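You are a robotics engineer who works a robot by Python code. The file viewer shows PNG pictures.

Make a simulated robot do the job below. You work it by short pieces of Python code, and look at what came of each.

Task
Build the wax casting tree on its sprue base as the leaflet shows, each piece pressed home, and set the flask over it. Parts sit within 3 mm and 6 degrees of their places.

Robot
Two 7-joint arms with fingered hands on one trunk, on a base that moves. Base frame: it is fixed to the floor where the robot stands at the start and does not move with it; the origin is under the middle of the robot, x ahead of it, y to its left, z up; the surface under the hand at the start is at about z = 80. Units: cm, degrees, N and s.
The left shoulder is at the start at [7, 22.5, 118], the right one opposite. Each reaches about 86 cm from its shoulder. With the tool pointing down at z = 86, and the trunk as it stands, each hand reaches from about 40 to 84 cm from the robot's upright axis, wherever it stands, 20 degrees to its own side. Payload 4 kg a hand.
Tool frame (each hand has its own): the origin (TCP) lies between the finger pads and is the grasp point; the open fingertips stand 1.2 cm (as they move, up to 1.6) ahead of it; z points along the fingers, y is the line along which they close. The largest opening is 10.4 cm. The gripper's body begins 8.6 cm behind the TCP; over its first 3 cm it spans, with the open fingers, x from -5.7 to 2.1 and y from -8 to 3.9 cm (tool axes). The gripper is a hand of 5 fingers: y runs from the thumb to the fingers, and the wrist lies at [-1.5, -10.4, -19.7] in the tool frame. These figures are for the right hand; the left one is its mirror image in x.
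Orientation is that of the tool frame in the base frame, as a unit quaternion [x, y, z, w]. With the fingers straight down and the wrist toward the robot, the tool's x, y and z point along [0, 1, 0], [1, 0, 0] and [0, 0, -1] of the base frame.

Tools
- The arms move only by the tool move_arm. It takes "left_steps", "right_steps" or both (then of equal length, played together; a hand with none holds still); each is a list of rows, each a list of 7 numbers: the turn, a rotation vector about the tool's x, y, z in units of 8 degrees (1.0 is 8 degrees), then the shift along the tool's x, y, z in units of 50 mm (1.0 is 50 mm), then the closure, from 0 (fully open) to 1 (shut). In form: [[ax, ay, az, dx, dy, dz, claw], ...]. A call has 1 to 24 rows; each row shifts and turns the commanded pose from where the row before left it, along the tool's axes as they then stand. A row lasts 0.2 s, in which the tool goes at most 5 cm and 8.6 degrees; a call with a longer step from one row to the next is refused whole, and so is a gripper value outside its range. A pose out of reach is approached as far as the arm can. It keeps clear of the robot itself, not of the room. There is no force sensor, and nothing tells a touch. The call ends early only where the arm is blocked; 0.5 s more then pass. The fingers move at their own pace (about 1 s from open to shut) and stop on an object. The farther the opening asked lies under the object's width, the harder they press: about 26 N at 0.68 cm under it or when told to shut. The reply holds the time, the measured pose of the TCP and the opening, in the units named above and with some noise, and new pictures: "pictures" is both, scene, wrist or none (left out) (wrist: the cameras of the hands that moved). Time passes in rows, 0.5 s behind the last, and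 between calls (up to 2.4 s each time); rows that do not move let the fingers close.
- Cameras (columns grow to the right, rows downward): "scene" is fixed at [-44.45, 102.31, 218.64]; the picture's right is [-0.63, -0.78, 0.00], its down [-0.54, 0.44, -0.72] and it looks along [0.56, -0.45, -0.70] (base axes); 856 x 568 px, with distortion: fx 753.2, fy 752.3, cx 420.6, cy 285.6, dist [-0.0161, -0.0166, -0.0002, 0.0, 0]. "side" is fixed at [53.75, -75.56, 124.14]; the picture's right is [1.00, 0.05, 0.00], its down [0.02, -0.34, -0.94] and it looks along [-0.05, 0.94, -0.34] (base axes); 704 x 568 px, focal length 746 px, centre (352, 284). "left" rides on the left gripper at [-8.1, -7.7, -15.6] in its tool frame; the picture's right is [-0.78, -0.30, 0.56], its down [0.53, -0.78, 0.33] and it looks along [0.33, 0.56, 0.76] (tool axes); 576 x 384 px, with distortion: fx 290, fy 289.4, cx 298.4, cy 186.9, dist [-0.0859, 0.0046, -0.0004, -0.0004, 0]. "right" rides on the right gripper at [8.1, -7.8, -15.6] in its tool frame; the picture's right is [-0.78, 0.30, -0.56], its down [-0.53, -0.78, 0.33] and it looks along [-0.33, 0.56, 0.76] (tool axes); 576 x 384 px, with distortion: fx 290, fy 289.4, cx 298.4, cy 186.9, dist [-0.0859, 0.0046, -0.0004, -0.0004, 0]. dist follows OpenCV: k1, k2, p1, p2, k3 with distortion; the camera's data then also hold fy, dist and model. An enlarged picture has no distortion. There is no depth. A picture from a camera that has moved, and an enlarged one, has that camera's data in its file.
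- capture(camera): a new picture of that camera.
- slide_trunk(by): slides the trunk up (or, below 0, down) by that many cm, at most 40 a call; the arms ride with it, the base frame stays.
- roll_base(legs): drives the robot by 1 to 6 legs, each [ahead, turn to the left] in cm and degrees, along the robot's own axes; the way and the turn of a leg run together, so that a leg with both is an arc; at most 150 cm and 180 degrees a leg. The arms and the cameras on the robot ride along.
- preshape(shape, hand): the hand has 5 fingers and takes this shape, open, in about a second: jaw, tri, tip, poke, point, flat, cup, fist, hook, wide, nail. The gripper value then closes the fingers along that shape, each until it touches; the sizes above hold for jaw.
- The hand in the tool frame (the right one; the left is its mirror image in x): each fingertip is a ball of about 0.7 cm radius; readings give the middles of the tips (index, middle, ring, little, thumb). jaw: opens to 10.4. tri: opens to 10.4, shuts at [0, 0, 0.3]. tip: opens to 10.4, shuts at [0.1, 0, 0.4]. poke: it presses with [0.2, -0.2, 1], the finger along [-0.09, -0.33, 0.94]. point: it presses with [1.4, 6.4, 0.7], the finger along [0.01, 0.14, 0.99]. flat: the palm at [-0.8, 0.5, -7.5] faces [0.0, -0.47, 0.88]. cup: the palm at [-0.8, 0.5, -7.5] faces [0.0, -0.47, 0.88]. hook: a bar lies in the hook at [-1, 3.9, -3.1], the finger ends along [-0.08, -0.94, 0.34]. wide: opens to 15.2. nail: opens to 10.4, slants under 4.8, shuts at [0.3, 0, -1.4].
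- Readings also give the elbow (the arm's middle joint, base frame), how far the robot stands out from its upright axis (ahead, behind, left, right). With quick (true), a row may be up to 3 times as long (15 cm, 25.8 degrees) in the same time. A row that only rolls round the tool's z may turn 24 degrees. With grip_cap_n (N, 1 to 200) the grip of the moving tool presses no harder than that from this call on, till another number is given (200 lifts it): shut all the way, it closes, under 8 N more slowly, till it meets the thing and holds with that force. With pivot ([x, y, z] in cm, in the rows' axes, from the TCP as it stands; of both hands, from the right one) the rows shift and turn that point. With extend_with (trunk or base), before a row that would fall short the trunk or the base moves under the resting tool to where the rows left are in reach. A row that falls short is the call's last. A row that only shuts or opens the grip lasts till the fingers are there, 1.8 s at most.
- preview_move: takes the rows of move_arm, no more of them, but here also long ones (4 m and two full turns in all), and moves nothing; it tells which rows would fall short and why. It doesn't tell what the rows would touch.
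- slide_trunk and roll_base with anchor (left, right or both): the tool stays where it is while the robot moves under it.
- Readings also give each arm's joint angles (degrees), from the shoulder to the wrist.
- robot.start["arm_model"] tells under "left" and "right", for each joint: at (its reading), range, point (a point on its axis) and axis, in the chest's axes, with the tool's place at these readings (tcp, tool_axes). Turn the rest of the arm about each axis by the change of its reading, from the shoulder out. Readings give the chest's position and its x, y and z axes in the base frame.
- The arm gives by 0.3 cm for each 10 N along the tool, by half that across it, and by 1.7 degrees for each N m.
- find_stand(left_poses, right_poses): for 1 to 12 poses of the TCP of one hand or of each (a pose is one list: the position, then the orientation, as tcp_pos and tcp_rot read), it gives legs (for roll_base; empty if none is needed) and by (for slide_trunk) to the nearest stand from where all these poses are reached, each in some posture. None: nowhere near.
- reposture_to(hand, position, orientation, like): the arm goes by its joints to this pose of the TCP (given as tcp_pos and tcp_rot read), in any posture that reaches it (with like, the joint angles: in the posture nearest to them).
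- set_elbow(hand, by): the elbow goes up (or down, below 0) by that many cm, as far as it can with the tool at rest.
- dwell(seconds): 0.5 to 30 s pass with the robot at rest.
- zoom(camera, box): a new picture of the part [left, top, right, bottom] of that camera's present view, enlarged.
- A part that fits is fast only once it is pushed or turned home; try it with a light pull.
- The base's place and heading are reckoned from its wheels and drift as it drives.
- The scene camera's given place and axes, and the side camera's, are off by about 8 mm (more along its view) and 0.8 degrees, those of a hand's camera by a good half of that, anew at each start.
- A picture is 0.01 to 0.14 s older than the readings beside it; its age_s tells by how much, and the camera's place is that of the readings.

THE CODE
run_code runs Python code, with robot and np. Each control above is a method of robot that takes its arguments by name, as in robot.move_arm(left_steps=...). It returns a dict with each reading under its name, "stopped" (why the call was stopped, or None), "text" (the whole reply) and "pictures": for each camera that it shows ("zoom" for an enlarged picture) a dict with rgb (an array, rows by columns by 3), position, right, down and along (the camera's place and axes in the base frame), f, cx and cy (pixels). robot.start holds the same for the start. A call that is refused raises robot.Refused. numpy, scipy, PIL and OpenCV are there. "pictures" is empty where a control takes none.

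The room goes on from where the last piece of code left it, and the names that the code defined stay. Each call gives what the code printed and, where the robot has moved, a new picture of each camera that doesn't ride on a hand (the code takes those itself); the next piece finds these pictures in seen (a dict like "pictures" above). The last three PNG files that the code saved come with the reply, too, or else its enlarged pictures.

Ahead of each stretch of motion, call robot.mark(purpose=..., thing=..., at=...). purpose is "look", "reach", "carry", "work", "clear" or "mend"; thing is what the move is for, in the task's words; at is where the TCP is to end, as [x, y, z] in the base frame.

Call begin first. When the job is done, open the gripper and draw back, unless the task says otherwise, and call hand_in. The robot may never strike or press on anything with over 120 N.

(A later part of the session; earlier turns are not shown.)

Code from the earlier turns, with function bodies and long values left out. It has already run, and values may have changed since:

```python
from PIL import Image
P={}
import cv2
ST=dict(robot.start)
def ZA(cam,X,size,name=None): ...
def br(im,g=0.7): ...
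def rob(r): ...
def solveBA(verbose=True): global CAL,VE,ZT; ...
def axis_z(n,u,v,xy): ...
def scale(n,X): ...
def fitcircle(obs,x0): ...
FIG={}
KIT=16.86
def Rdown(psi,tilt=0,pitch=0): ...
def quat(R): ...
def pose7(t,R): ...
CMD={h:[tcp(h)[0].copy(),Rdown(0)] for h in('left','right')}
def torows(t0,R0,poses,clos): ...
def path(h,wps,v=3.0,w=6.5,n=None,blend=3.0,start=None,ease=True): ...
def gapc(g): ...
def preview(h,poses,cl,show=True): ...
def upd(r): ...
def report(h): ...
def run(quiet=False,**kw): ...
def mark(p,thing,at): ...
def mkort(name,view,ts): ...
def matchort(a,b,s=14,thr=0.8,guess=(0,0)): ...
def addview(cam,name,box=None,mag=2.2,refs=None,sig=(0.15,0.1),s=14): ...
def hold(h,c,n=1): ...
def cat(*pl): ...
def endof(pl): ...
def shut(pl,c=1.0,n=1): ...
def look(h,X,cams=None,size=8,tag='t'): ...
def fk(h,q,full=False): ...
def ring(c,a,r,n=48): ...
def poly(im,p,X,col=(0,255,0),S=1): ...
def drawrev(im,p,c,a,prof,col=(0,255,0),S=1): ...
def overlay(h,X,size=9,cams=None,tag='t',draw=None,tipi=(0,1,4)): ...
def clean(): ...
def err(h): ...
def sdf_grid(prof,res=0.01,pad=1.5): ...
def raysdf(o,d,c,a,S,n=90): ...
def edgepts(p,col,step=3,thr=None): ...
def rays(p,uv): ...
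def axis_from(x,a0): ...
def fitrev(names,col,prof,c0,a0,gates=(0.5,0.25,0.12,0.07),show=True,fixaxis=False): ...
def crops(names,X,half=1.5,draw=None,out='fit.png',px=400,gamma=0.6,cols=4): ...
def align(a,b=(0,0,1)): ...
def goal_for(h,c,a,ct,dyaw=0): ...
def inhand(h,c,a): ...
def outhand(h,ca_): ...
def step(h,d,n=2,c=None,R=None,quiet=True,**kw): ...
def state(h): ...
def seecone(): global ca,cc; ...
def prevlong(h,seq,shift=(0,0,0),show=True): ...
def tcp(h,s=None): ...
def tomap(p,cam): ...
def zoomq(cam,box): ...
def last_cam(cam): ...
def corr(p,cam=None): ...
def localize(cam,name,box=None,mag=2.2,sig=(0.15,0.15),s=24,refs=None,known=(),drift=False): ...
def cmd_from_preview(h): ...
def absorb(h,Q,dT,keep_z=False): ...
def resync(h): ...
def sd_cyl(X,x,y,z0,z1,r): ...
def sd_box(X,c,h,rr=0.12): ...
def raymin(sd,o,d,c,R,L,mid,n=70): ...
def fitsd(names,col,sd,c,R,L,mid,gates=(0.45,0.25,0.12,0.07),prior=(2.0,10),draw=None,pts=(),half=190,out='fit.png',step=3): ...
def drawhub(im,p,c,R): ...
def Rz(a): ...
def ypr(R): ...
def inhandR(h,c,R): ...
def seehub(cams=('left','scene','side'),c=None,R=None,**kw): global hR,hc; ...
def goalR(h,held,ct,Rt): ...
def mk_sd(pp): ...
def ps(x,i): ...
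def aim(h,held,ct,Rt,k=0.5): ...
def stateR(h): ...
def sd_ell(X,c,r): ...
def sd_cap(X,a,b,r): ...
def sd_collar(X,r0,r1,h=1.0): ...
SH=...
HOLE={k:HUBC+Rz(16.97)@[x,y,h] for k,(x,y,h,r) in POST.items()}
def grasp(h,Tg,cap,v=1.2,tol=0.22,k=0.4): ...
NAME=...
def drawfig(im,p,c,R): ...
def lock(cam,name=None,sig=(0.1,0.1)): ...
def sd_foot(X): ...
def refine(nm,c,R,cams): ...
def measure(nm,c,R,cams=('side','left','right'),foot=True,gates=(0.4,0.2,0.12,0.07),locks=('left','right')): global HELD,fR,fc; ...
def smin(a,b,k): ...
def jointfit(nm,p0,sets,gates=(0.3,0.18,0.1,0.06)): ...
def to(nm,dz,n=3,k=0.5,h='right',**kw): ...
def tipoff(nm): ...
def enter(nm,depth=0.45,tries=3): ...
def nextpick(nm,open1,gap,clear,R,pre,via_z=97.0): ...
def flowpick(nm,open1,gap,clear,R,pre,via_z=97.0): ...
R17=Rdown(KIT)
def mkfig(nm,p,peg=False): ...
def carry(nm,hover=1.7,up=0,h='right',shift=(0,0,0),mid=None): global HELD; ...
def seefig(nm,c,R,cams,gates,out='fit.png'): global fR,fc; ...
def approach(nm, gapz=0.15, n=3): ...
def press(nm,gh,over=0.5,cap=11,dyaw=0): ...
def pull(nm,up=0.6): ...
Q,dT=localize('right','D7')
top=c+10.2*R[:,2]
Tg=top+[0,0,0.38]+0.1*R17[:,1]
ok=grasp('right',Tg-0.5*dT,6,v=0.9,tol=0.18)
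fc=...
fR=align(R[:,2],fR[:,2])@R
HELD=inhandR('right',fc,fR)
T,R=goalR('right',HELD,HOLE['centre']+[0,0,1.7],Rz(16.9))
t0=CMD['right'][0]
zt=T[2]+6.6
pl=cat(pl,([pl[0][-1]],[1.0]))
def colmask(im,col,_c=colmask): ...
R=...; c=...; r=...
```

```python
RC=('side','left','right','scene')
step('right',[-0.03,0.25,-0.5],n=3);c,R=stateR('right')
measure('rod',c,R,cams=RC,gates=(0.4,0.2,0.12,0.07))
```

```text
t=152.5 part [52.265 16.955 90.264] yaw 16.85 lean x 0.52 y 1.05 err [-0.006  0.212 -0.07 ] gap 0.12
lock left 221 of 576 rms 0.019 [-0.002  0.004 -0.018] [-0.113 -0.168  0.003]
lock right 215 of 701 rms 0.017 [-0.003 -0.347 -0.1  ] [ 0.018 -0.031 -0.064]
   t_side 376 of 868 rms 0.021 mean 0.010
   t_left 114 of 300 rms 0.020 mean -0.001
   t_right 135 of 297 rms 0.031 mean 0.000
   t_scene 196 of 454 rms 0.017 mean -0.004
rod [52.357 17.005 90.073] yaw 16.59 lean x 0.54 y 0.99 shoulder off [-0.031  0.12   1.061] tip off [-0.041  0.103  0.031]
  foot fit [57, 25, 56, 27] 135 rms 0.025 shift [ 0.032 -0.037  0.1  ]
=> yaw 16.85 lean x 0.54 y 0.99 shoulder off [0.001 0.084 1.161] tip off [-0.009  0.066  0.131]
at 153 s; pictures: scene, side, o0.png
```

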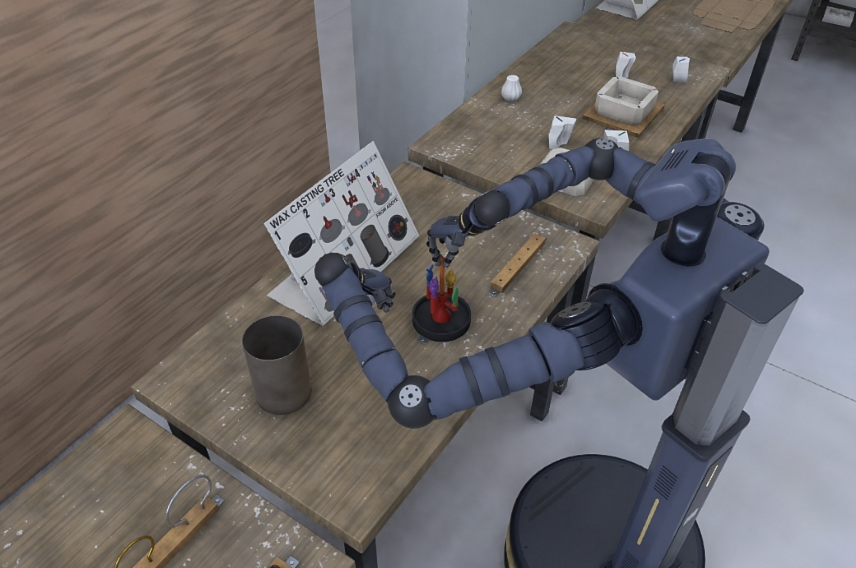

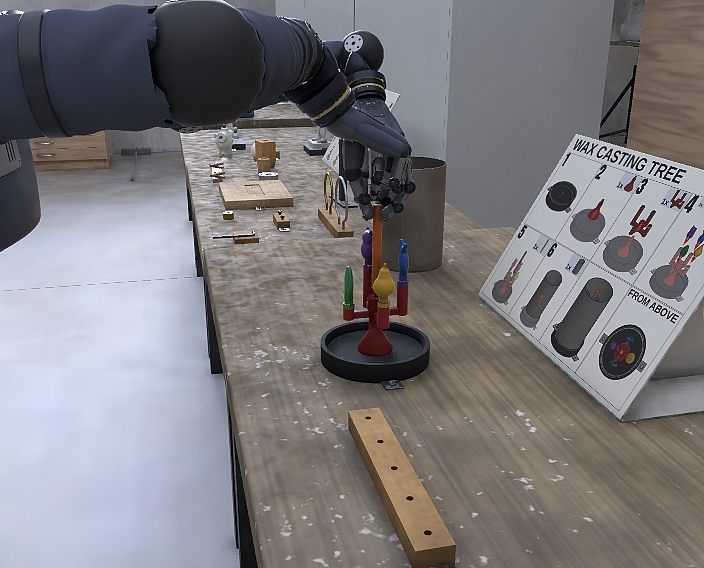

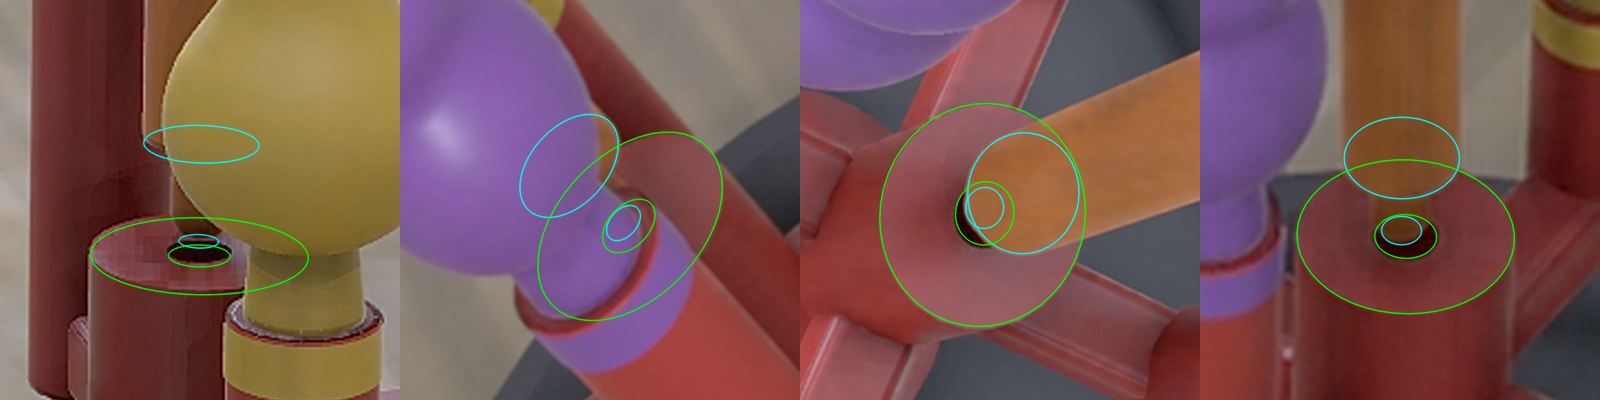

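```python
step('right',[0,0.0,-0.75],n=4);c,R=stateR('right')
measure('rod',np.r_[HOLE['centre'][:2],c[2]-0.1],R,cams=RC,gates=(0.5,0.25,0.12,0.07));print(ST['right_fingertips'])
```

```text
t=153.6 part [52.419 17.07  89.961] yaw 16.86 lean x 0.43 y 0.64 err [0.005 0.252 0.47 ] gap 0.15
lock left 219 of 585 rms 0.017 [-0.013  0.013 -0.04 ] [-0.044 -0.064 -0.153]
lock right 216 of 704 rms 0.017 [-0.005 -0.001 -0.019] [-0.059 -0.052 -0.223]
   t_side 378 of 1026 rms 0.026 mean 0.010
   t_left 117 of 334 rms 0.025 mean 0.000
   t_right 136 of 291 rms 0.024 mean 0.002
   t_scene 191 of 451 rms 0.017 mean -0.000
rod [52.381 17.054 89.935] yaw 17.08 lean x 0.13 y 1.14 shoulder off [-0.006  0.17   0.923] tip off [-0.009  0.149 -0.107]
  foot fit [79, 18, 56, 28] 149 rms 0.025 shift [ 0.051 -0.046  0.026]
=> yaw 16.86 lean x 0.13 y 1.14 shoulder off [0.044 0.123 0.949] tip off [ 0.042  0.103 -0.081]
[[0.89, 0.41, 0.35], [-0.92, 0.93, 0.27], [-2.43, -0.51, -6.4], [-3.7, -0.58, -6.83], [-0.07, -1.0, 0.35]]
at 154 s; pictures: scene, side, o0.png
```

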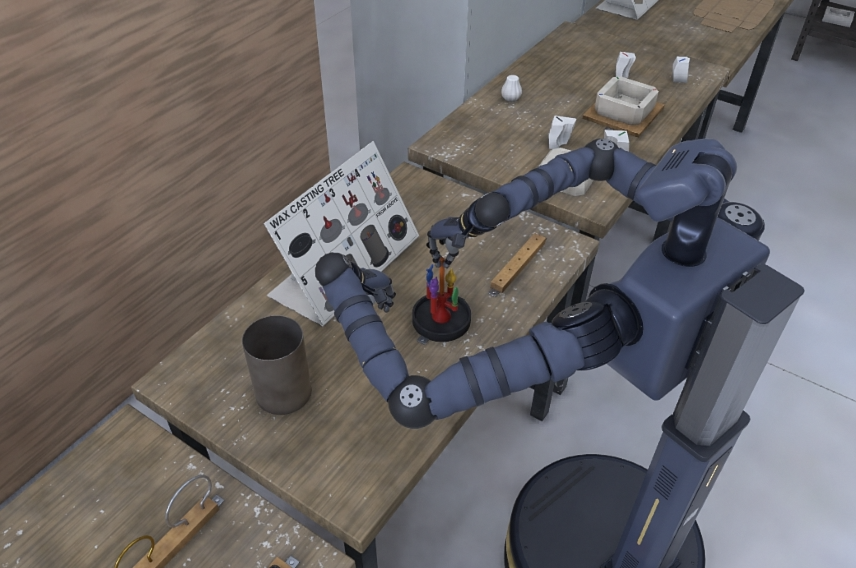

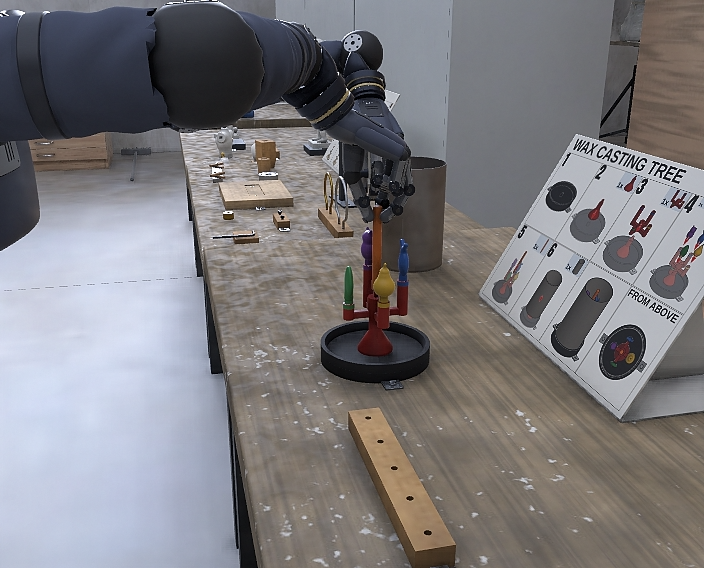

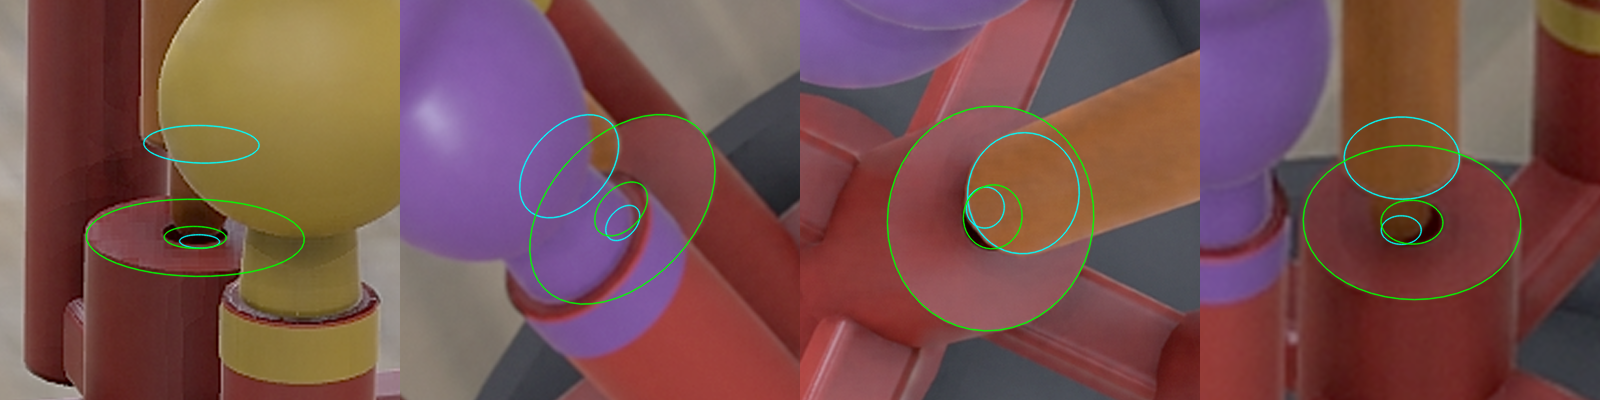

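```python
mark('mend',NAME['rod'],HOLE['centre']+[0,0,10.55])
t0=CMD['right'][0]
a=path('right',[(t0+[0,0,0.7],None,None)],n=2,ease=False)
b=path('right',[(t0+[-0.01,-0.12,0.72],None,None)],n=2,ease=False,start=endof(a))
run(right=cat(a,b),quiet=True);c,R=stateR('right')
measure('rod',np.r_[HOLE['centre'][:2],c[2]-0.1],R,cams=RC,gates=(0.5,0.25,0.12,0.07));print(ST['right_fingertips'])
```

```text
t=154.7 part [52.514 16.747 90.203] yaw 16.86 lean x 0.33 y 1.42 err [ 0.134  0.162 -0.01 ] gap 0.15
lock left 226 of 586 rms 0.019 [ 0.003  0.01  -0.035] [-0.012 -0.124 -0.22 ]
lock right 210 of 695 rms 0.019 [-0.006  0.016 -0.076] [-0.024 -0.007 -0.085]
   t_side 370 of 967 rms 0.024 mean 0.009
   t_left 116 of 307 rms 0.021 mean -0.001
   t_right 142 of 309 rms 0.028 mean 0.003
   t_scene 200 of 454 rms 0.023 mean -0.002
rod [52.363 17.299 90.064] yaw 16.98 lean x 0.86 y -1.26 shoulder off [-0.025  0.415  1.051] tip off [-0.041  0.437  0.022]
  foot fit [46, 17, 54, 29] 134 rms 0.029 shift [ 0.02  -0.064  0.163]
=> yaw 16.86 lean x 0.86 y -1.26 shoulder off [-0.006  0.35   1.214] tip off [-0.021  0.373  0.184]
[[0.87, 0.56, 0.39], [-0.87, 0.99, 0.35], [-2.43, -0.51, -6.4], [-3.7, -0.58, -6.83], [0.03, -0.91, 0.36]]
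at 155 s; pictures: scene, side, o0.png
```

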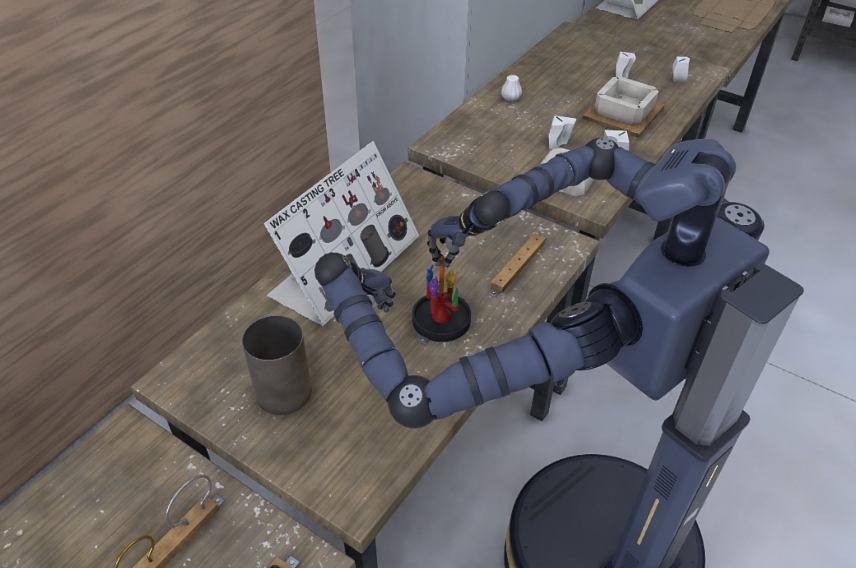

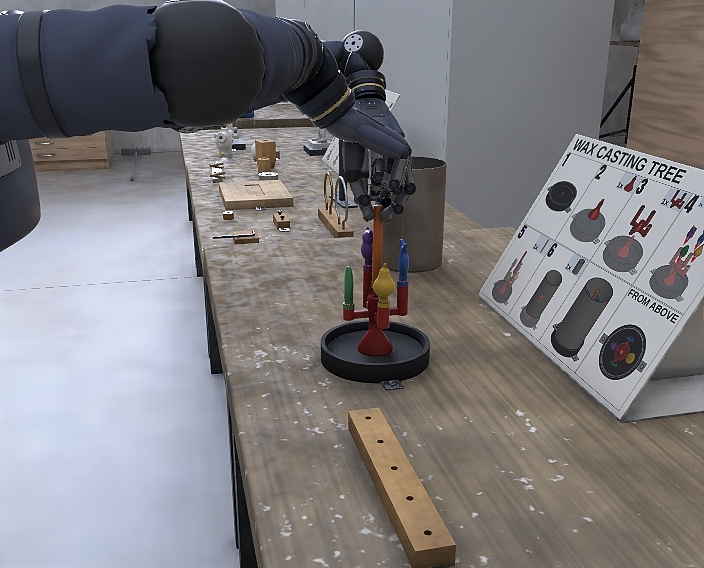

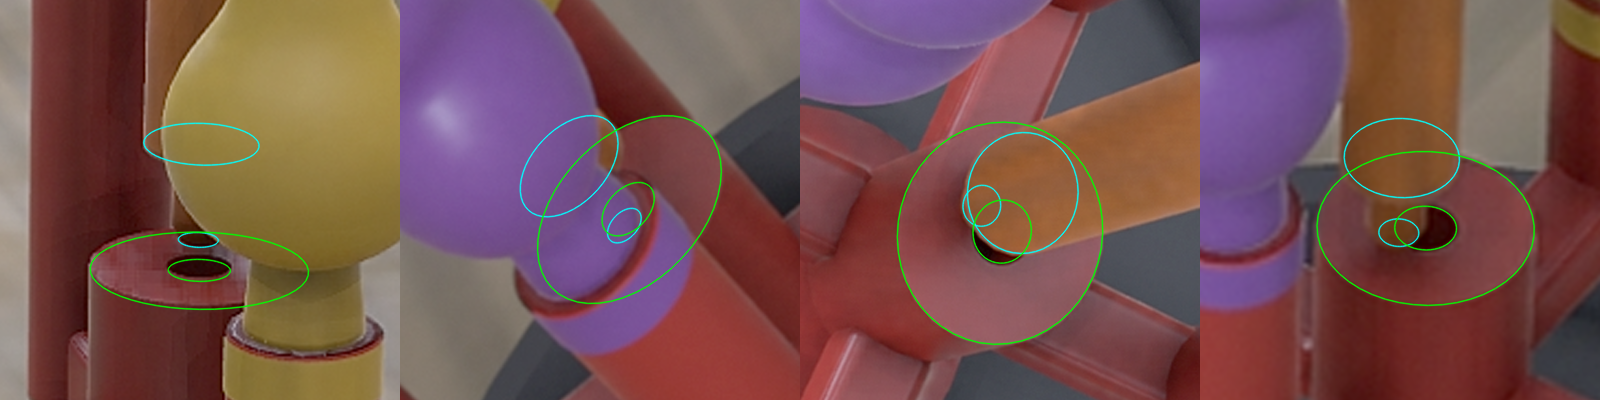

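```python
step('right',[0.03,-0.36,-0.03],n=3);c,R=stateR('right')
measure('rod',c,R,cams=RC,gates=(0.5,0.25,0.12,0.07));print(ST['right_fingertips'])
```

```text
t=155.7 part [52.363 16.682 90.166] yaw 16.86 lean x 0.79 y -1.35 err [ 0.072 -0.048 -0.04 ] gap 0.13
lock left 225 of 596 rms 0.019 [-0.01   0.022 -0.077] [-0.008 -0.014 -0.163]
lock right 221 of 721 rms 0.017 [-0.017 -0.417 -0.094] [ 0.03  -0.027 -0.276]
   t_side 375 of 1007 rms 0.023 mean 0.008
   t_left 132 of 335 rms 0.026 mean -0.007
   t_right 128 of 302 rms 0.032 mean 0.004
   t_scene 200 of 479 rms 0.019 mean 0.000
rod [52.364 16.78  90.108] yaw 17.17 lean x 0.89 y -0.85 shoulder off [-0.024 -0.104  1.096] tip off [-0.04  -0.089  0.066]
  foot fit [62, 39, 58, 29] 162 rms 0.029 shift [ 0.02  -0.036  0.084]
=> yaw 16.86 lean x 0.89 y -0.85 shoulder off [-0.004 -0.14   1.18 ] tip off [-0.02  -0.125  0.15 ]
[[0.87, 0.56, 0.39], [-0.87, 0.99, 0.35], [-2.48, -0.63, -6.3], [-3.66, -0.67, -6.87], [0.03, -0.91, 0.36]]
at 156 s; pictures: scene, side, o0.png
```

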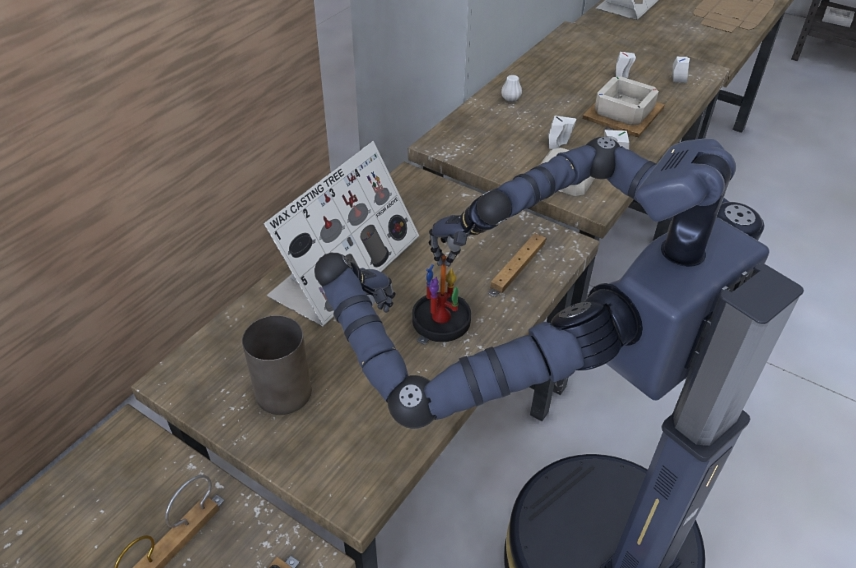

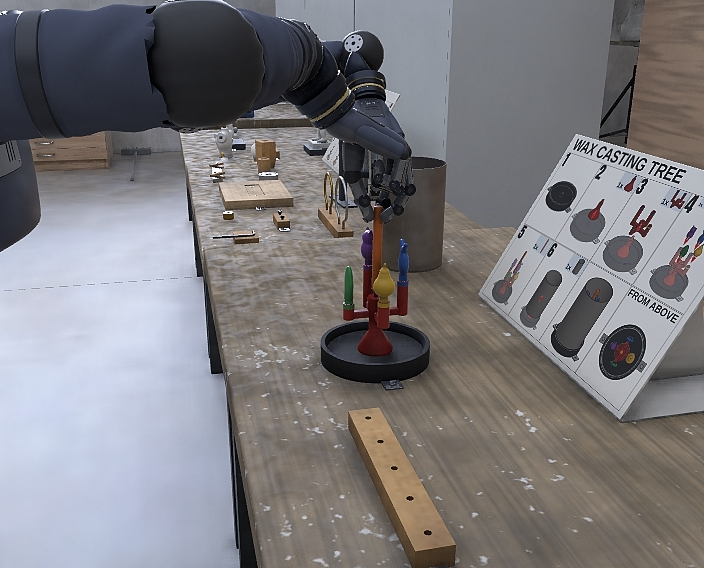

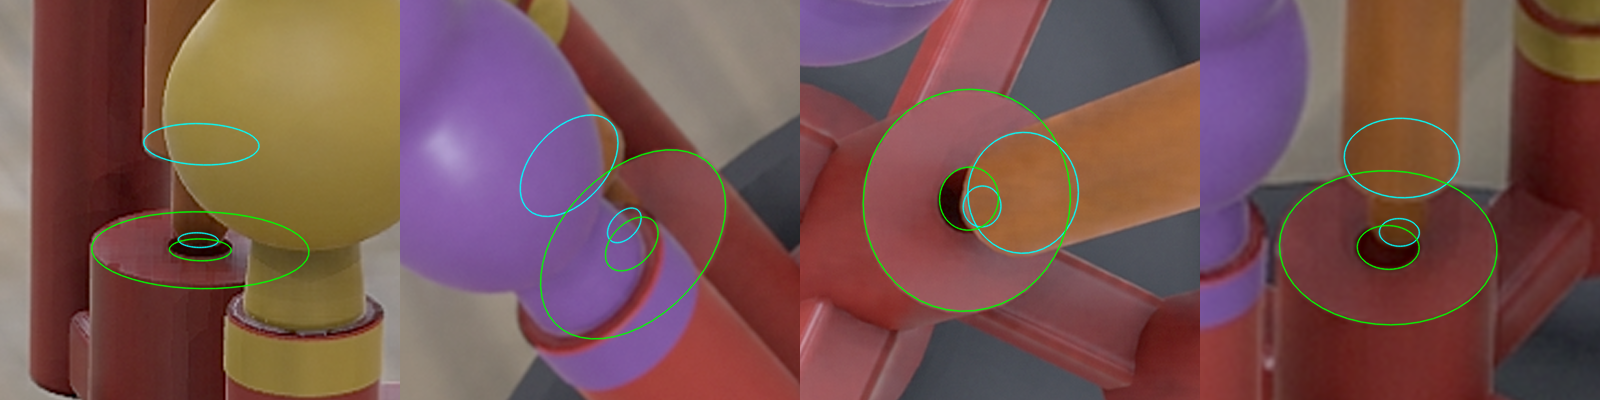

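```python
step('right',[0.01,0.04,-0.3],n=3);c,R=stateR('right')
measure('rod',np.r_[HOLE['centre'][:2],c[2]-0.1],R,cams=RC,gates=(0.5,0.25,0.12,0.07));print(ST['right_fingertips'])
```

```text
t=156.6 part [52.295 17.035 89.952] yaw 16.86 lean x 0.89 y -0.85 err [-0.027  0.202  0.02 ] gap 0.13
lock left 221 of 578 rms 0.018 [-0.216 -0.005 -0.092] [-0.    -0.011 -0.307]
lock right 222 of 712 rms 0.018 [ 0.     0.009 -0.099] [-0.01  -0.12  -0.151]
   t_side 363 of 956 rms 0.023 mean 0.008
   t_left 129 of 328 rms 0.024 mean -0.003
   t_right 140 of 309 rms 0.023 mean 0.004
   t_scene 195 of 463 rms 0.022 mean 0.004
rod [52.368 16.882 89.656] yaw 16.94 lean x 0.94 y -0.92 shoulder off [-0.02  -0.003  0.644] tip off [-0.037  0.014 -0.386]
  foot fit [50, 18, 54, 27] 126 rms 0.025 shift [ 0.032 -0.037  0.126]
=> yaw 16.87 lean x 0.94 y -0.92 shoulder off [ 0.012 -0.04   0.77 ] tip off [-0.005 -0.023 -0.26 ]
[[0.87, 0.56, 0.39], [-0.87, 0.99, 0.35], [-2.48, -0.63, -6.3], [-3.66, -0.67, -6.87], [0.05, -0.99, 0.32]]
at 157 s; pictures: scene, side, o0.png
```

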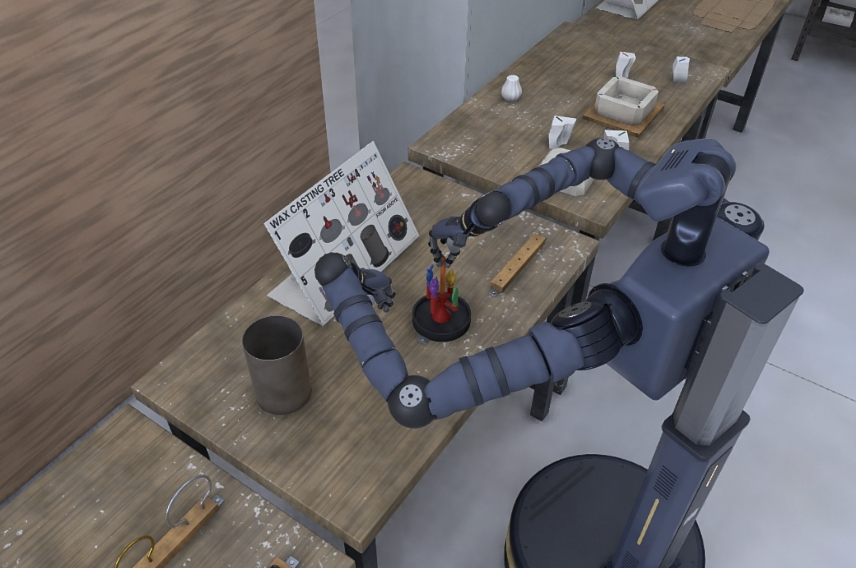

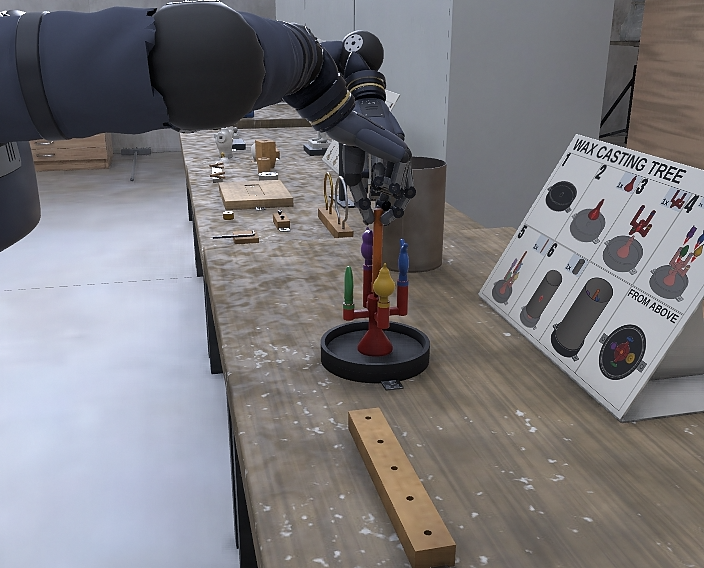

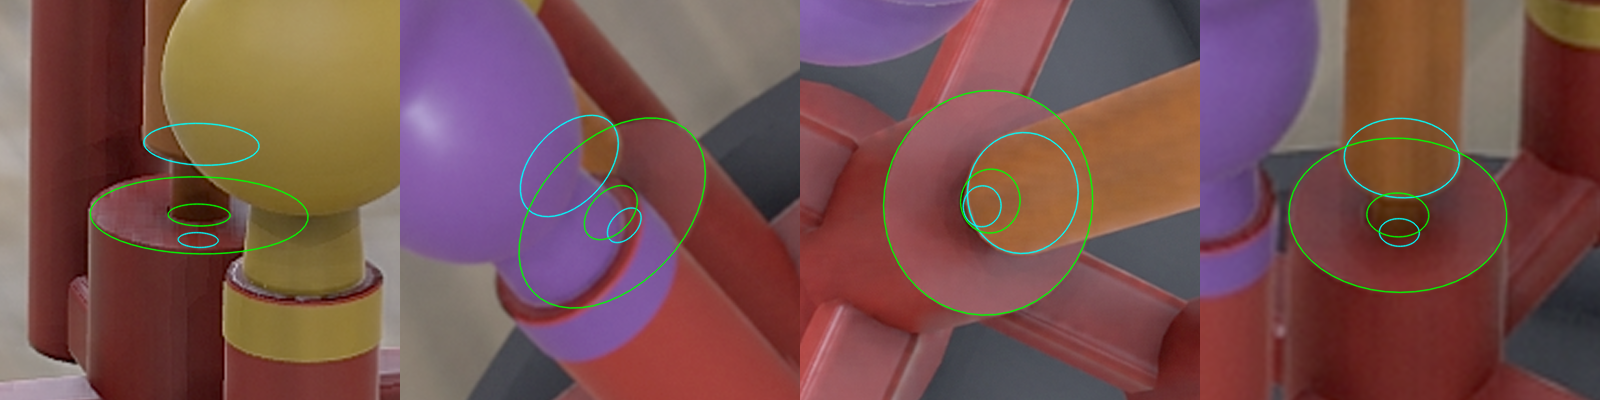

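```python
mark('work',NAME['rod'],HOLE['centre']+[0,0,10.55])
o=fc+10.2*fR[:,2]-HOLE['centre'];print(o)
t0=CMD['right'][0];d=np.array([-0.8*o[0],-0.7*o[1],0])
a=path('right',[(t0+d+[0,0,-0.35],None,None)],n=2,ease=False)
b=path('right',[(t0+d+[0,0,-0.80-0.55],None,None)],n=5,ease=False,start=endof(a))
run(right=cat(a,b),quiet=True,grip_cap_n=9);c,R=stateR('right');print(ST['right_fingertips'])
measure('rod',HOLE['centre']+[0,0,0.05],Rz(16.9),cams=RC,foot=False,gates=(0.4,0.2,0.12,0.07))
```

```text
[ 0.179 -0.204 10.967]
t=158.4 part [52.396 16.867 88.693] yaw 16.86 lean x 0.69 y -0.88 err [0.066 0.09  0.28 ] gap 0.01
[[0.94, 0.36, 0.4], [-0.89, 0.86, 0.33], [-2.5, -0.37, -6.65], [-3.71, -0.62, -6.97], [-0.06, -0.98, 0.27]]
lock left 227 of 593 rms 0.019 [-0.02  -0.012 -0.161] [-0.022 -0.07  -0.207]
lock right 222 of 709 rms 0.016 [-0.009 -0.014 -0.01 ] [ 0.081 -0.048 -0.225]
   t_side 367 of 1000 rms 0.023 mean 0.007
   t_left 112 of 319 rms 0.025 mean 0.001
   t_right 124 of 296 rms 0.032 mean 0.002
   t_scene 175 of 438 rms 0.023 mean 0.005
rod [52.358 16.921 88.93 ] yaw 16.90 lean x 0.28 y -0.12 shoulder off [-0.03   0.037 -0.082] tip off [-0.035  0.039 -1.112]
=> yaw 16.90 lean x 0.28 y -0.12 shoulder off [-0.03   0.037 -0.082] tip off [-0.035  0.039 -1.112]
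at 158 s; pictures: scene, side, o0.png
```

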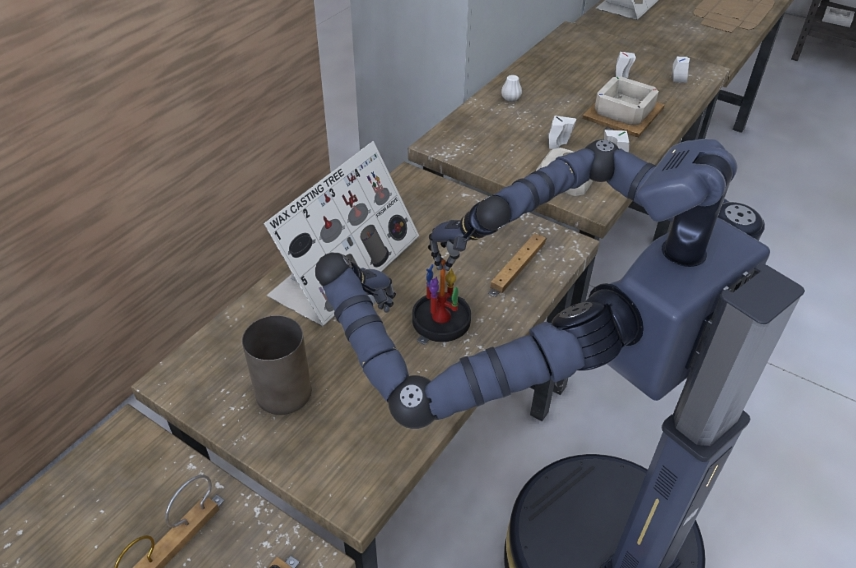

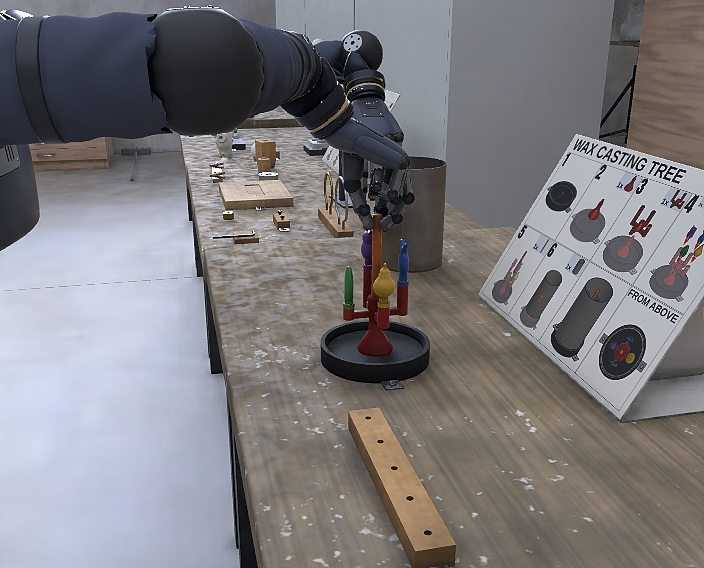

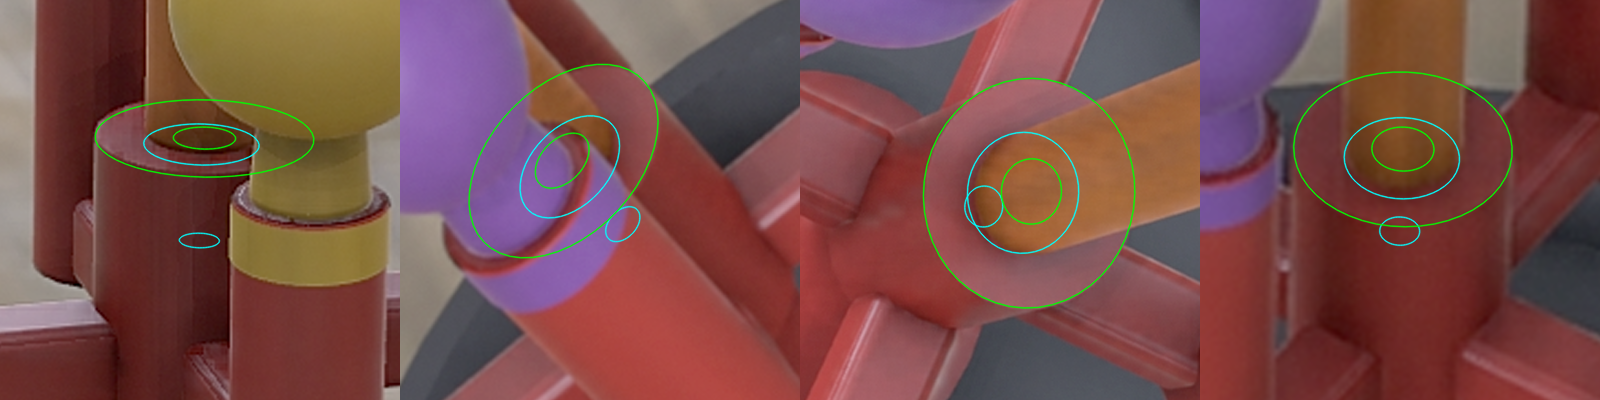

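```python
step('right',[0,0,-0.22],n=2);stateR('right')
back=max(0,err('right')[2]);step('right',[0,0,back],n=2);z0=tcp('right')[0][2]
step('right',[0,0,0.7],n=3,grip_cap_n=2);stateR('right');print('hand rose',tcp('right')[0][2]-z0,ST['right_fingertips'])
measure('rod',HOLE['centre']+[0,0,0.15],Rz(16.9),cams=RC,foot=False,gates=(0.5,0.25,0.12,0.07))
p=ZA('side',HOLE['centre']+[0,0,10],6);Image.fromarray(br(p['rgb'])).save('o_side.png')
```

```text
t=158.9 part [52.36  16.958 88.9  ] yaw 16.90 lean x 0.21 y -0.21 err [0.056 0.11  0.47 ] gap 0.02
t=160.8 part [52.24  16.983 89.599] yaw 16.90 lean x 0.60 y -0.07 err [0.007 0.16  0.   ] gap 0.22
hand rose 0.6400000000000006 [[0.92, 0.47, 0.41], [-0.91, 0.95, 0.44], [-2.39, -0.62, -6.08], [-3.63, -0.66, -6.72], [-0.02, -1.04, 0.28]]
lock left 222 of 593 rms 0.019 [-0.007 -0.002 -0.024] [ 0.001 -0.068 -0.214]
lock right 219 of 707 rms 0.018 [-0.006  0.004 -0.028] [-0.018 -0.039 -0.231]
   t_side 363 of 1003 rms 0.021 mean 0.011
   t_left 125 of 329 rms 0.026 mean -0.005
   t_right 138 of 300 rms 0.029 mean 0.006
   t_scene 183 of 449 rms 0.023 mean 0.003
rod [52.317 16.954 89.371] yaw 16.87 lean x 0.56 y -0.21 shoulder off [-0.071  0.069  0.359] tip off [-0.081  0.073 -0.671]
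=> yaw 16.90 lean x 0.56 y -0.21 shoulder off [-0.071  0.069  0.359] tip off [-0.081  0.073 -0.671]
at 161 s; pictures: scene, side, o0.png, o_side.png
```

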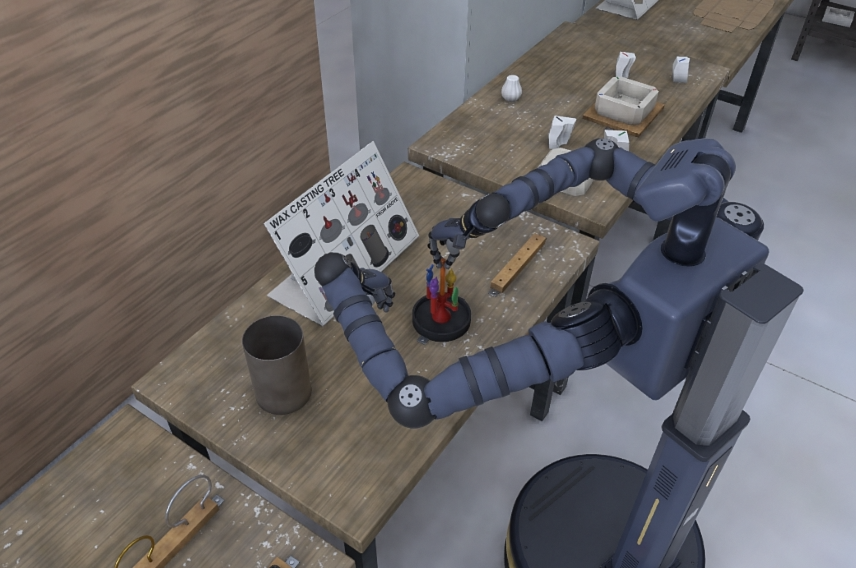

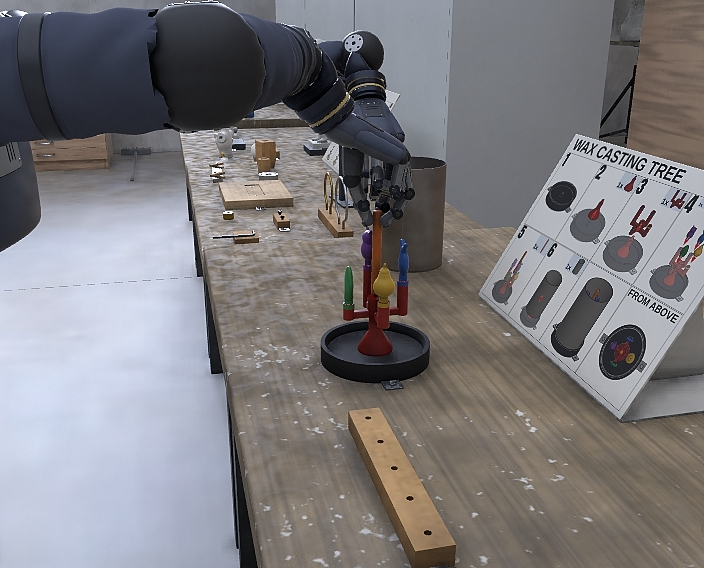

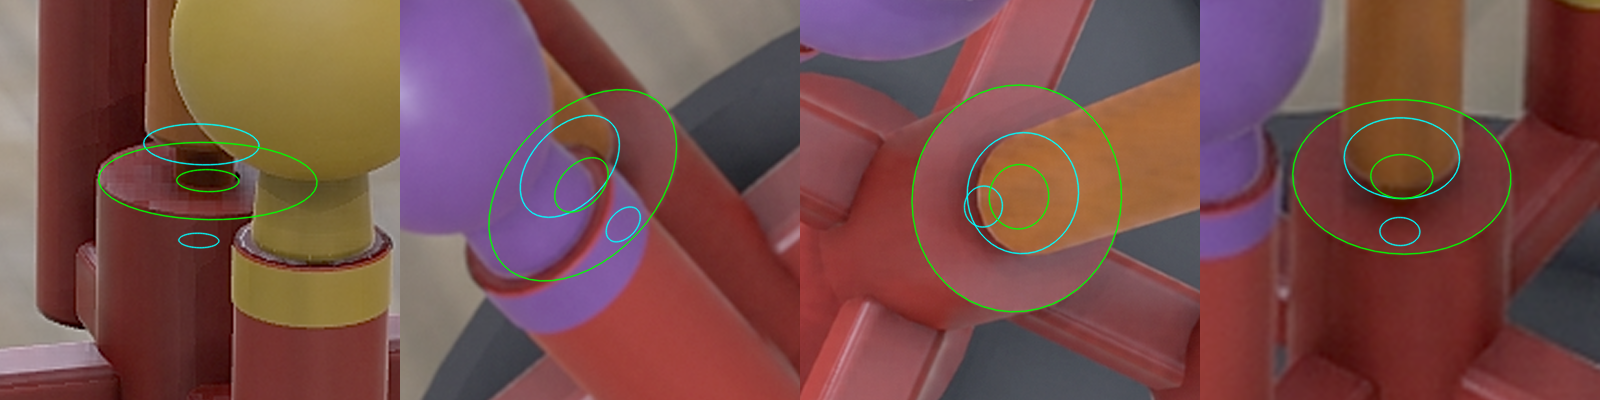

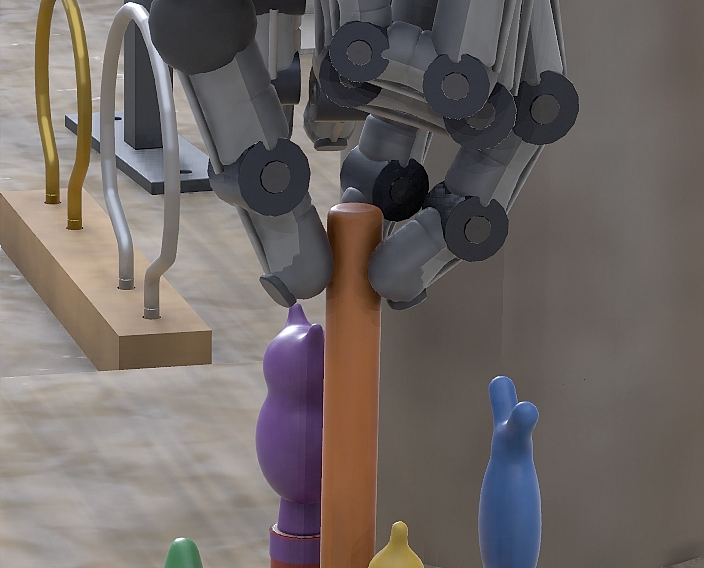

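```python
mark('work',NAME['rod'],HOLE['centre']+[0,0,10.3])
def toptip(n='tt'):
    p=ZA('side',HOLE['centre']+[0,0,10.5],6,n);return p
p0=toptip('tt0')
run(right=hold('right',1.0,2),grip_cap_n=14,quiet=True);stateR('right')
step('right',[-0.02,-0.02,-0.5],n=3);stateR('right');p1=toptip('tt1')
step('right',[0,0,-0.8],n=4);stateR('right');p2=toptip('tt2');print(ST['right_fingertips'])
measure('rod',HOLE['centre']+[0,0,0.0],Rz(16.9),cams=RC,foot=False,gates=(0.4,0.2,0.12,0.07))
crops(['tt0','tt1','tt2'],HOLE['centre']+[0,0,10.7],1.6,lambda im,p:drawrev(im,p,HOLE['centre'],[0,0,1],[(11.2,0.42)]),out='o1.png',gamma=0.7)
```

```text
t=161.5 part [52.326 16.804 89.421] yaw 16.90 lean x 0.56 y -0.21 err [0.016 0.01  0.05 ] gap 0.04
t=162.6 part [52.266 16.898 88.842] yaw 16.90 lean x 0.40 y -0.23 err [-0.054  0.12  -0.03 ] gap 0.05
t=163.6 part [52.405 17.037 88.793] yaw 16.90 lean x 0.08 y -0.28 err [0.027 0.25  0.72 ] gap 0.05
[[0.79, 0.29, 0.42], [-1.06, 0.87, 0.28], [-2.44, -0.45, -6.67], [-3.73, -0.54, -6.99], [0.03, -0.84, 0.27]]
lock left 228 of 607 rms 0.019 [ 0.028 -0.012  0.01 ] [-0.009 -0.067 -0.164]
lock right 219 of 686 rms 0.019 [-0.005 -0.008 -0.035] [ 0.1   -0.069 -0.165]
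   t_side 378 of 1009 rms 0.026 mean 0.008
   t_left 107 of 300 rms 0.029 mean 0.009
   t_right 122 of 295 rms 0.030 mean 0.004
   t_scene 175 of 430 rms 0.022 mean 0.005
rod [52.363 16.925 88.956] yaw 16.87 lean x 0.32 y -0.08 shoulder off [-0.025  0.04  -0.056] tip off [-0.031  0.042 -1.086]
=> yaw 16.90 lean x 0.32 y -0.08 shoulder off [-0.025  0.04  -0.056] tip off [-0.031  0.042 -1.086]
at 164 s; pictures: scene, side, o0.png, o1.png
```

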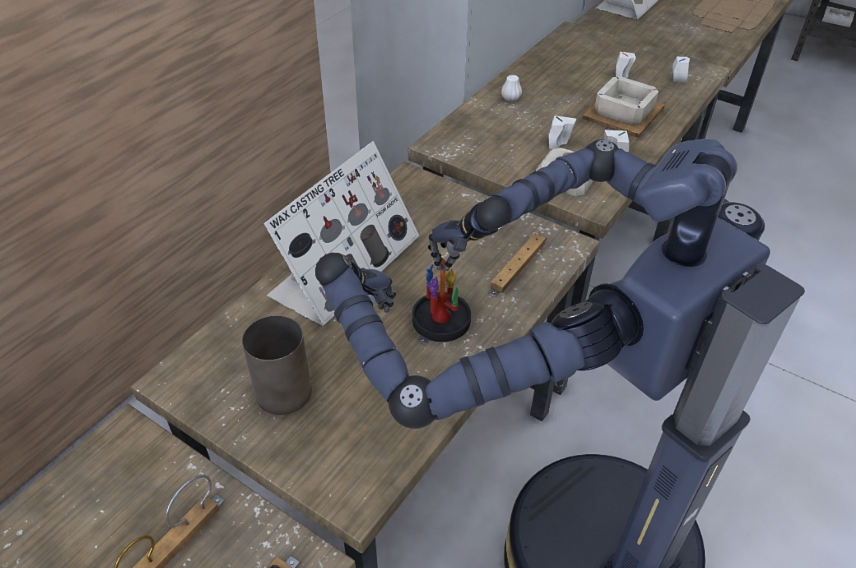

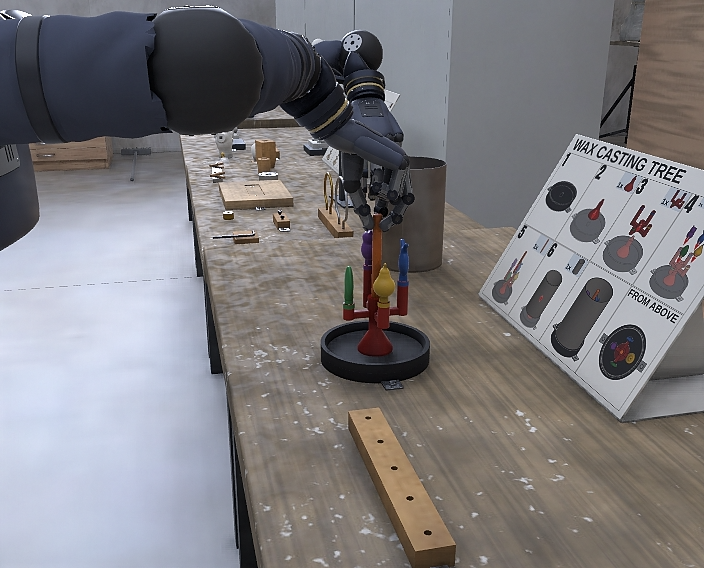

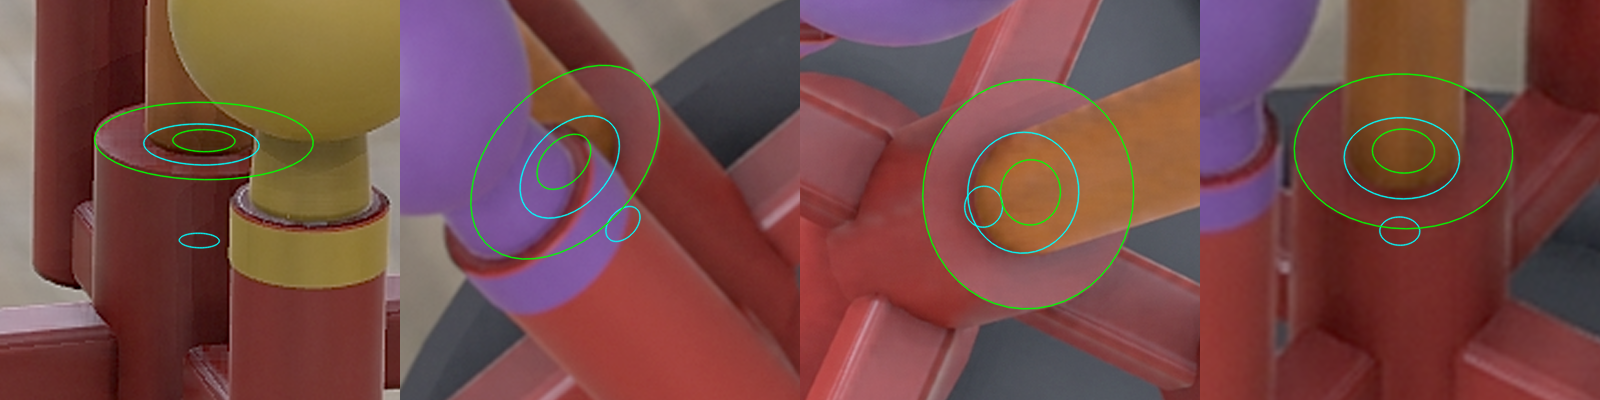

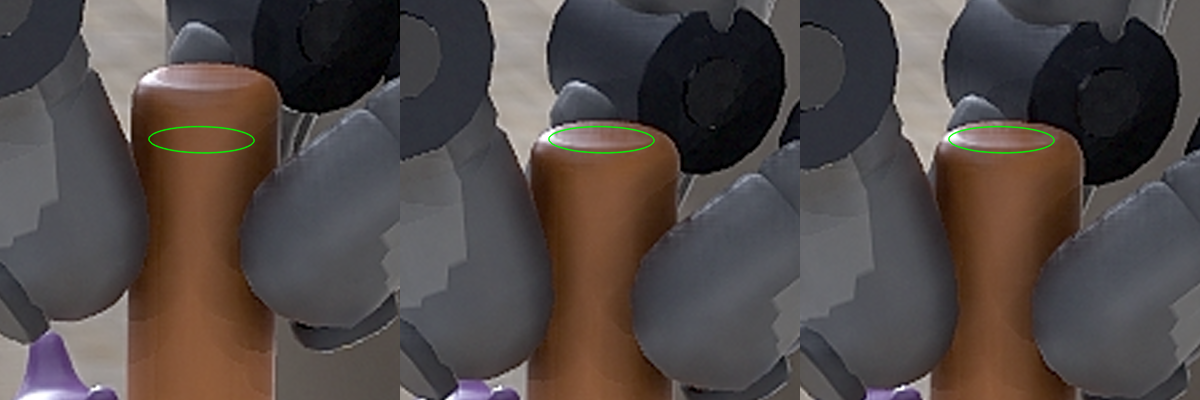

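```python
step('right',[0,0,0.62],n=3);stateR('right')
run(right=hold('right',1.0,3),grip_cap_n=2,quiet=True);stateR('right');toptip('tt0');z0=tcp('right')[0][2]
step('right',[0,0,0.55],n=4);stateR('right');toptip('tt1');print('hand rose',tcp('right')[0][2]-z0,ST['right_fingertips'])
crops(['tt2','tt0','tt1'],HOLE['centre']+[0,0,10.7],1.6,lambda im,p:drawrev(im,p,HOLE['centre'],[0,0,1],[(11.2,0.42)]),out='o1.png',gamma=0.7)
```

```text
t=164.4 part [52.277 16.923 88.945] yaw 16.90 lean x 0.57 y -0.13 err [-0.013  0.24   0.09 ] gap 0.03
t=165.5 part [52.307 16.883 88.985] yaw 16.81 lean x 0.57 y -0.13 err [0.017 0.2   0.13 ] gap 0.01
t=166.7 part [52.35  16.783 89.186] yaw 16.81 lean x 0.78 y 0.15 err [ 0.096  0.15  -0.22 ] gap 0.01
hand rose 0.20000000000000284 [[0.9, 0.38, 0.49], [-0.76, 1.13, 0.4], [-2.56, -0.6, -5.94], [-3.57, -0.64, -6.52], [0.02, -1.02, 0.3]]
at 167 s; pictures: scene, side, o1.png
```

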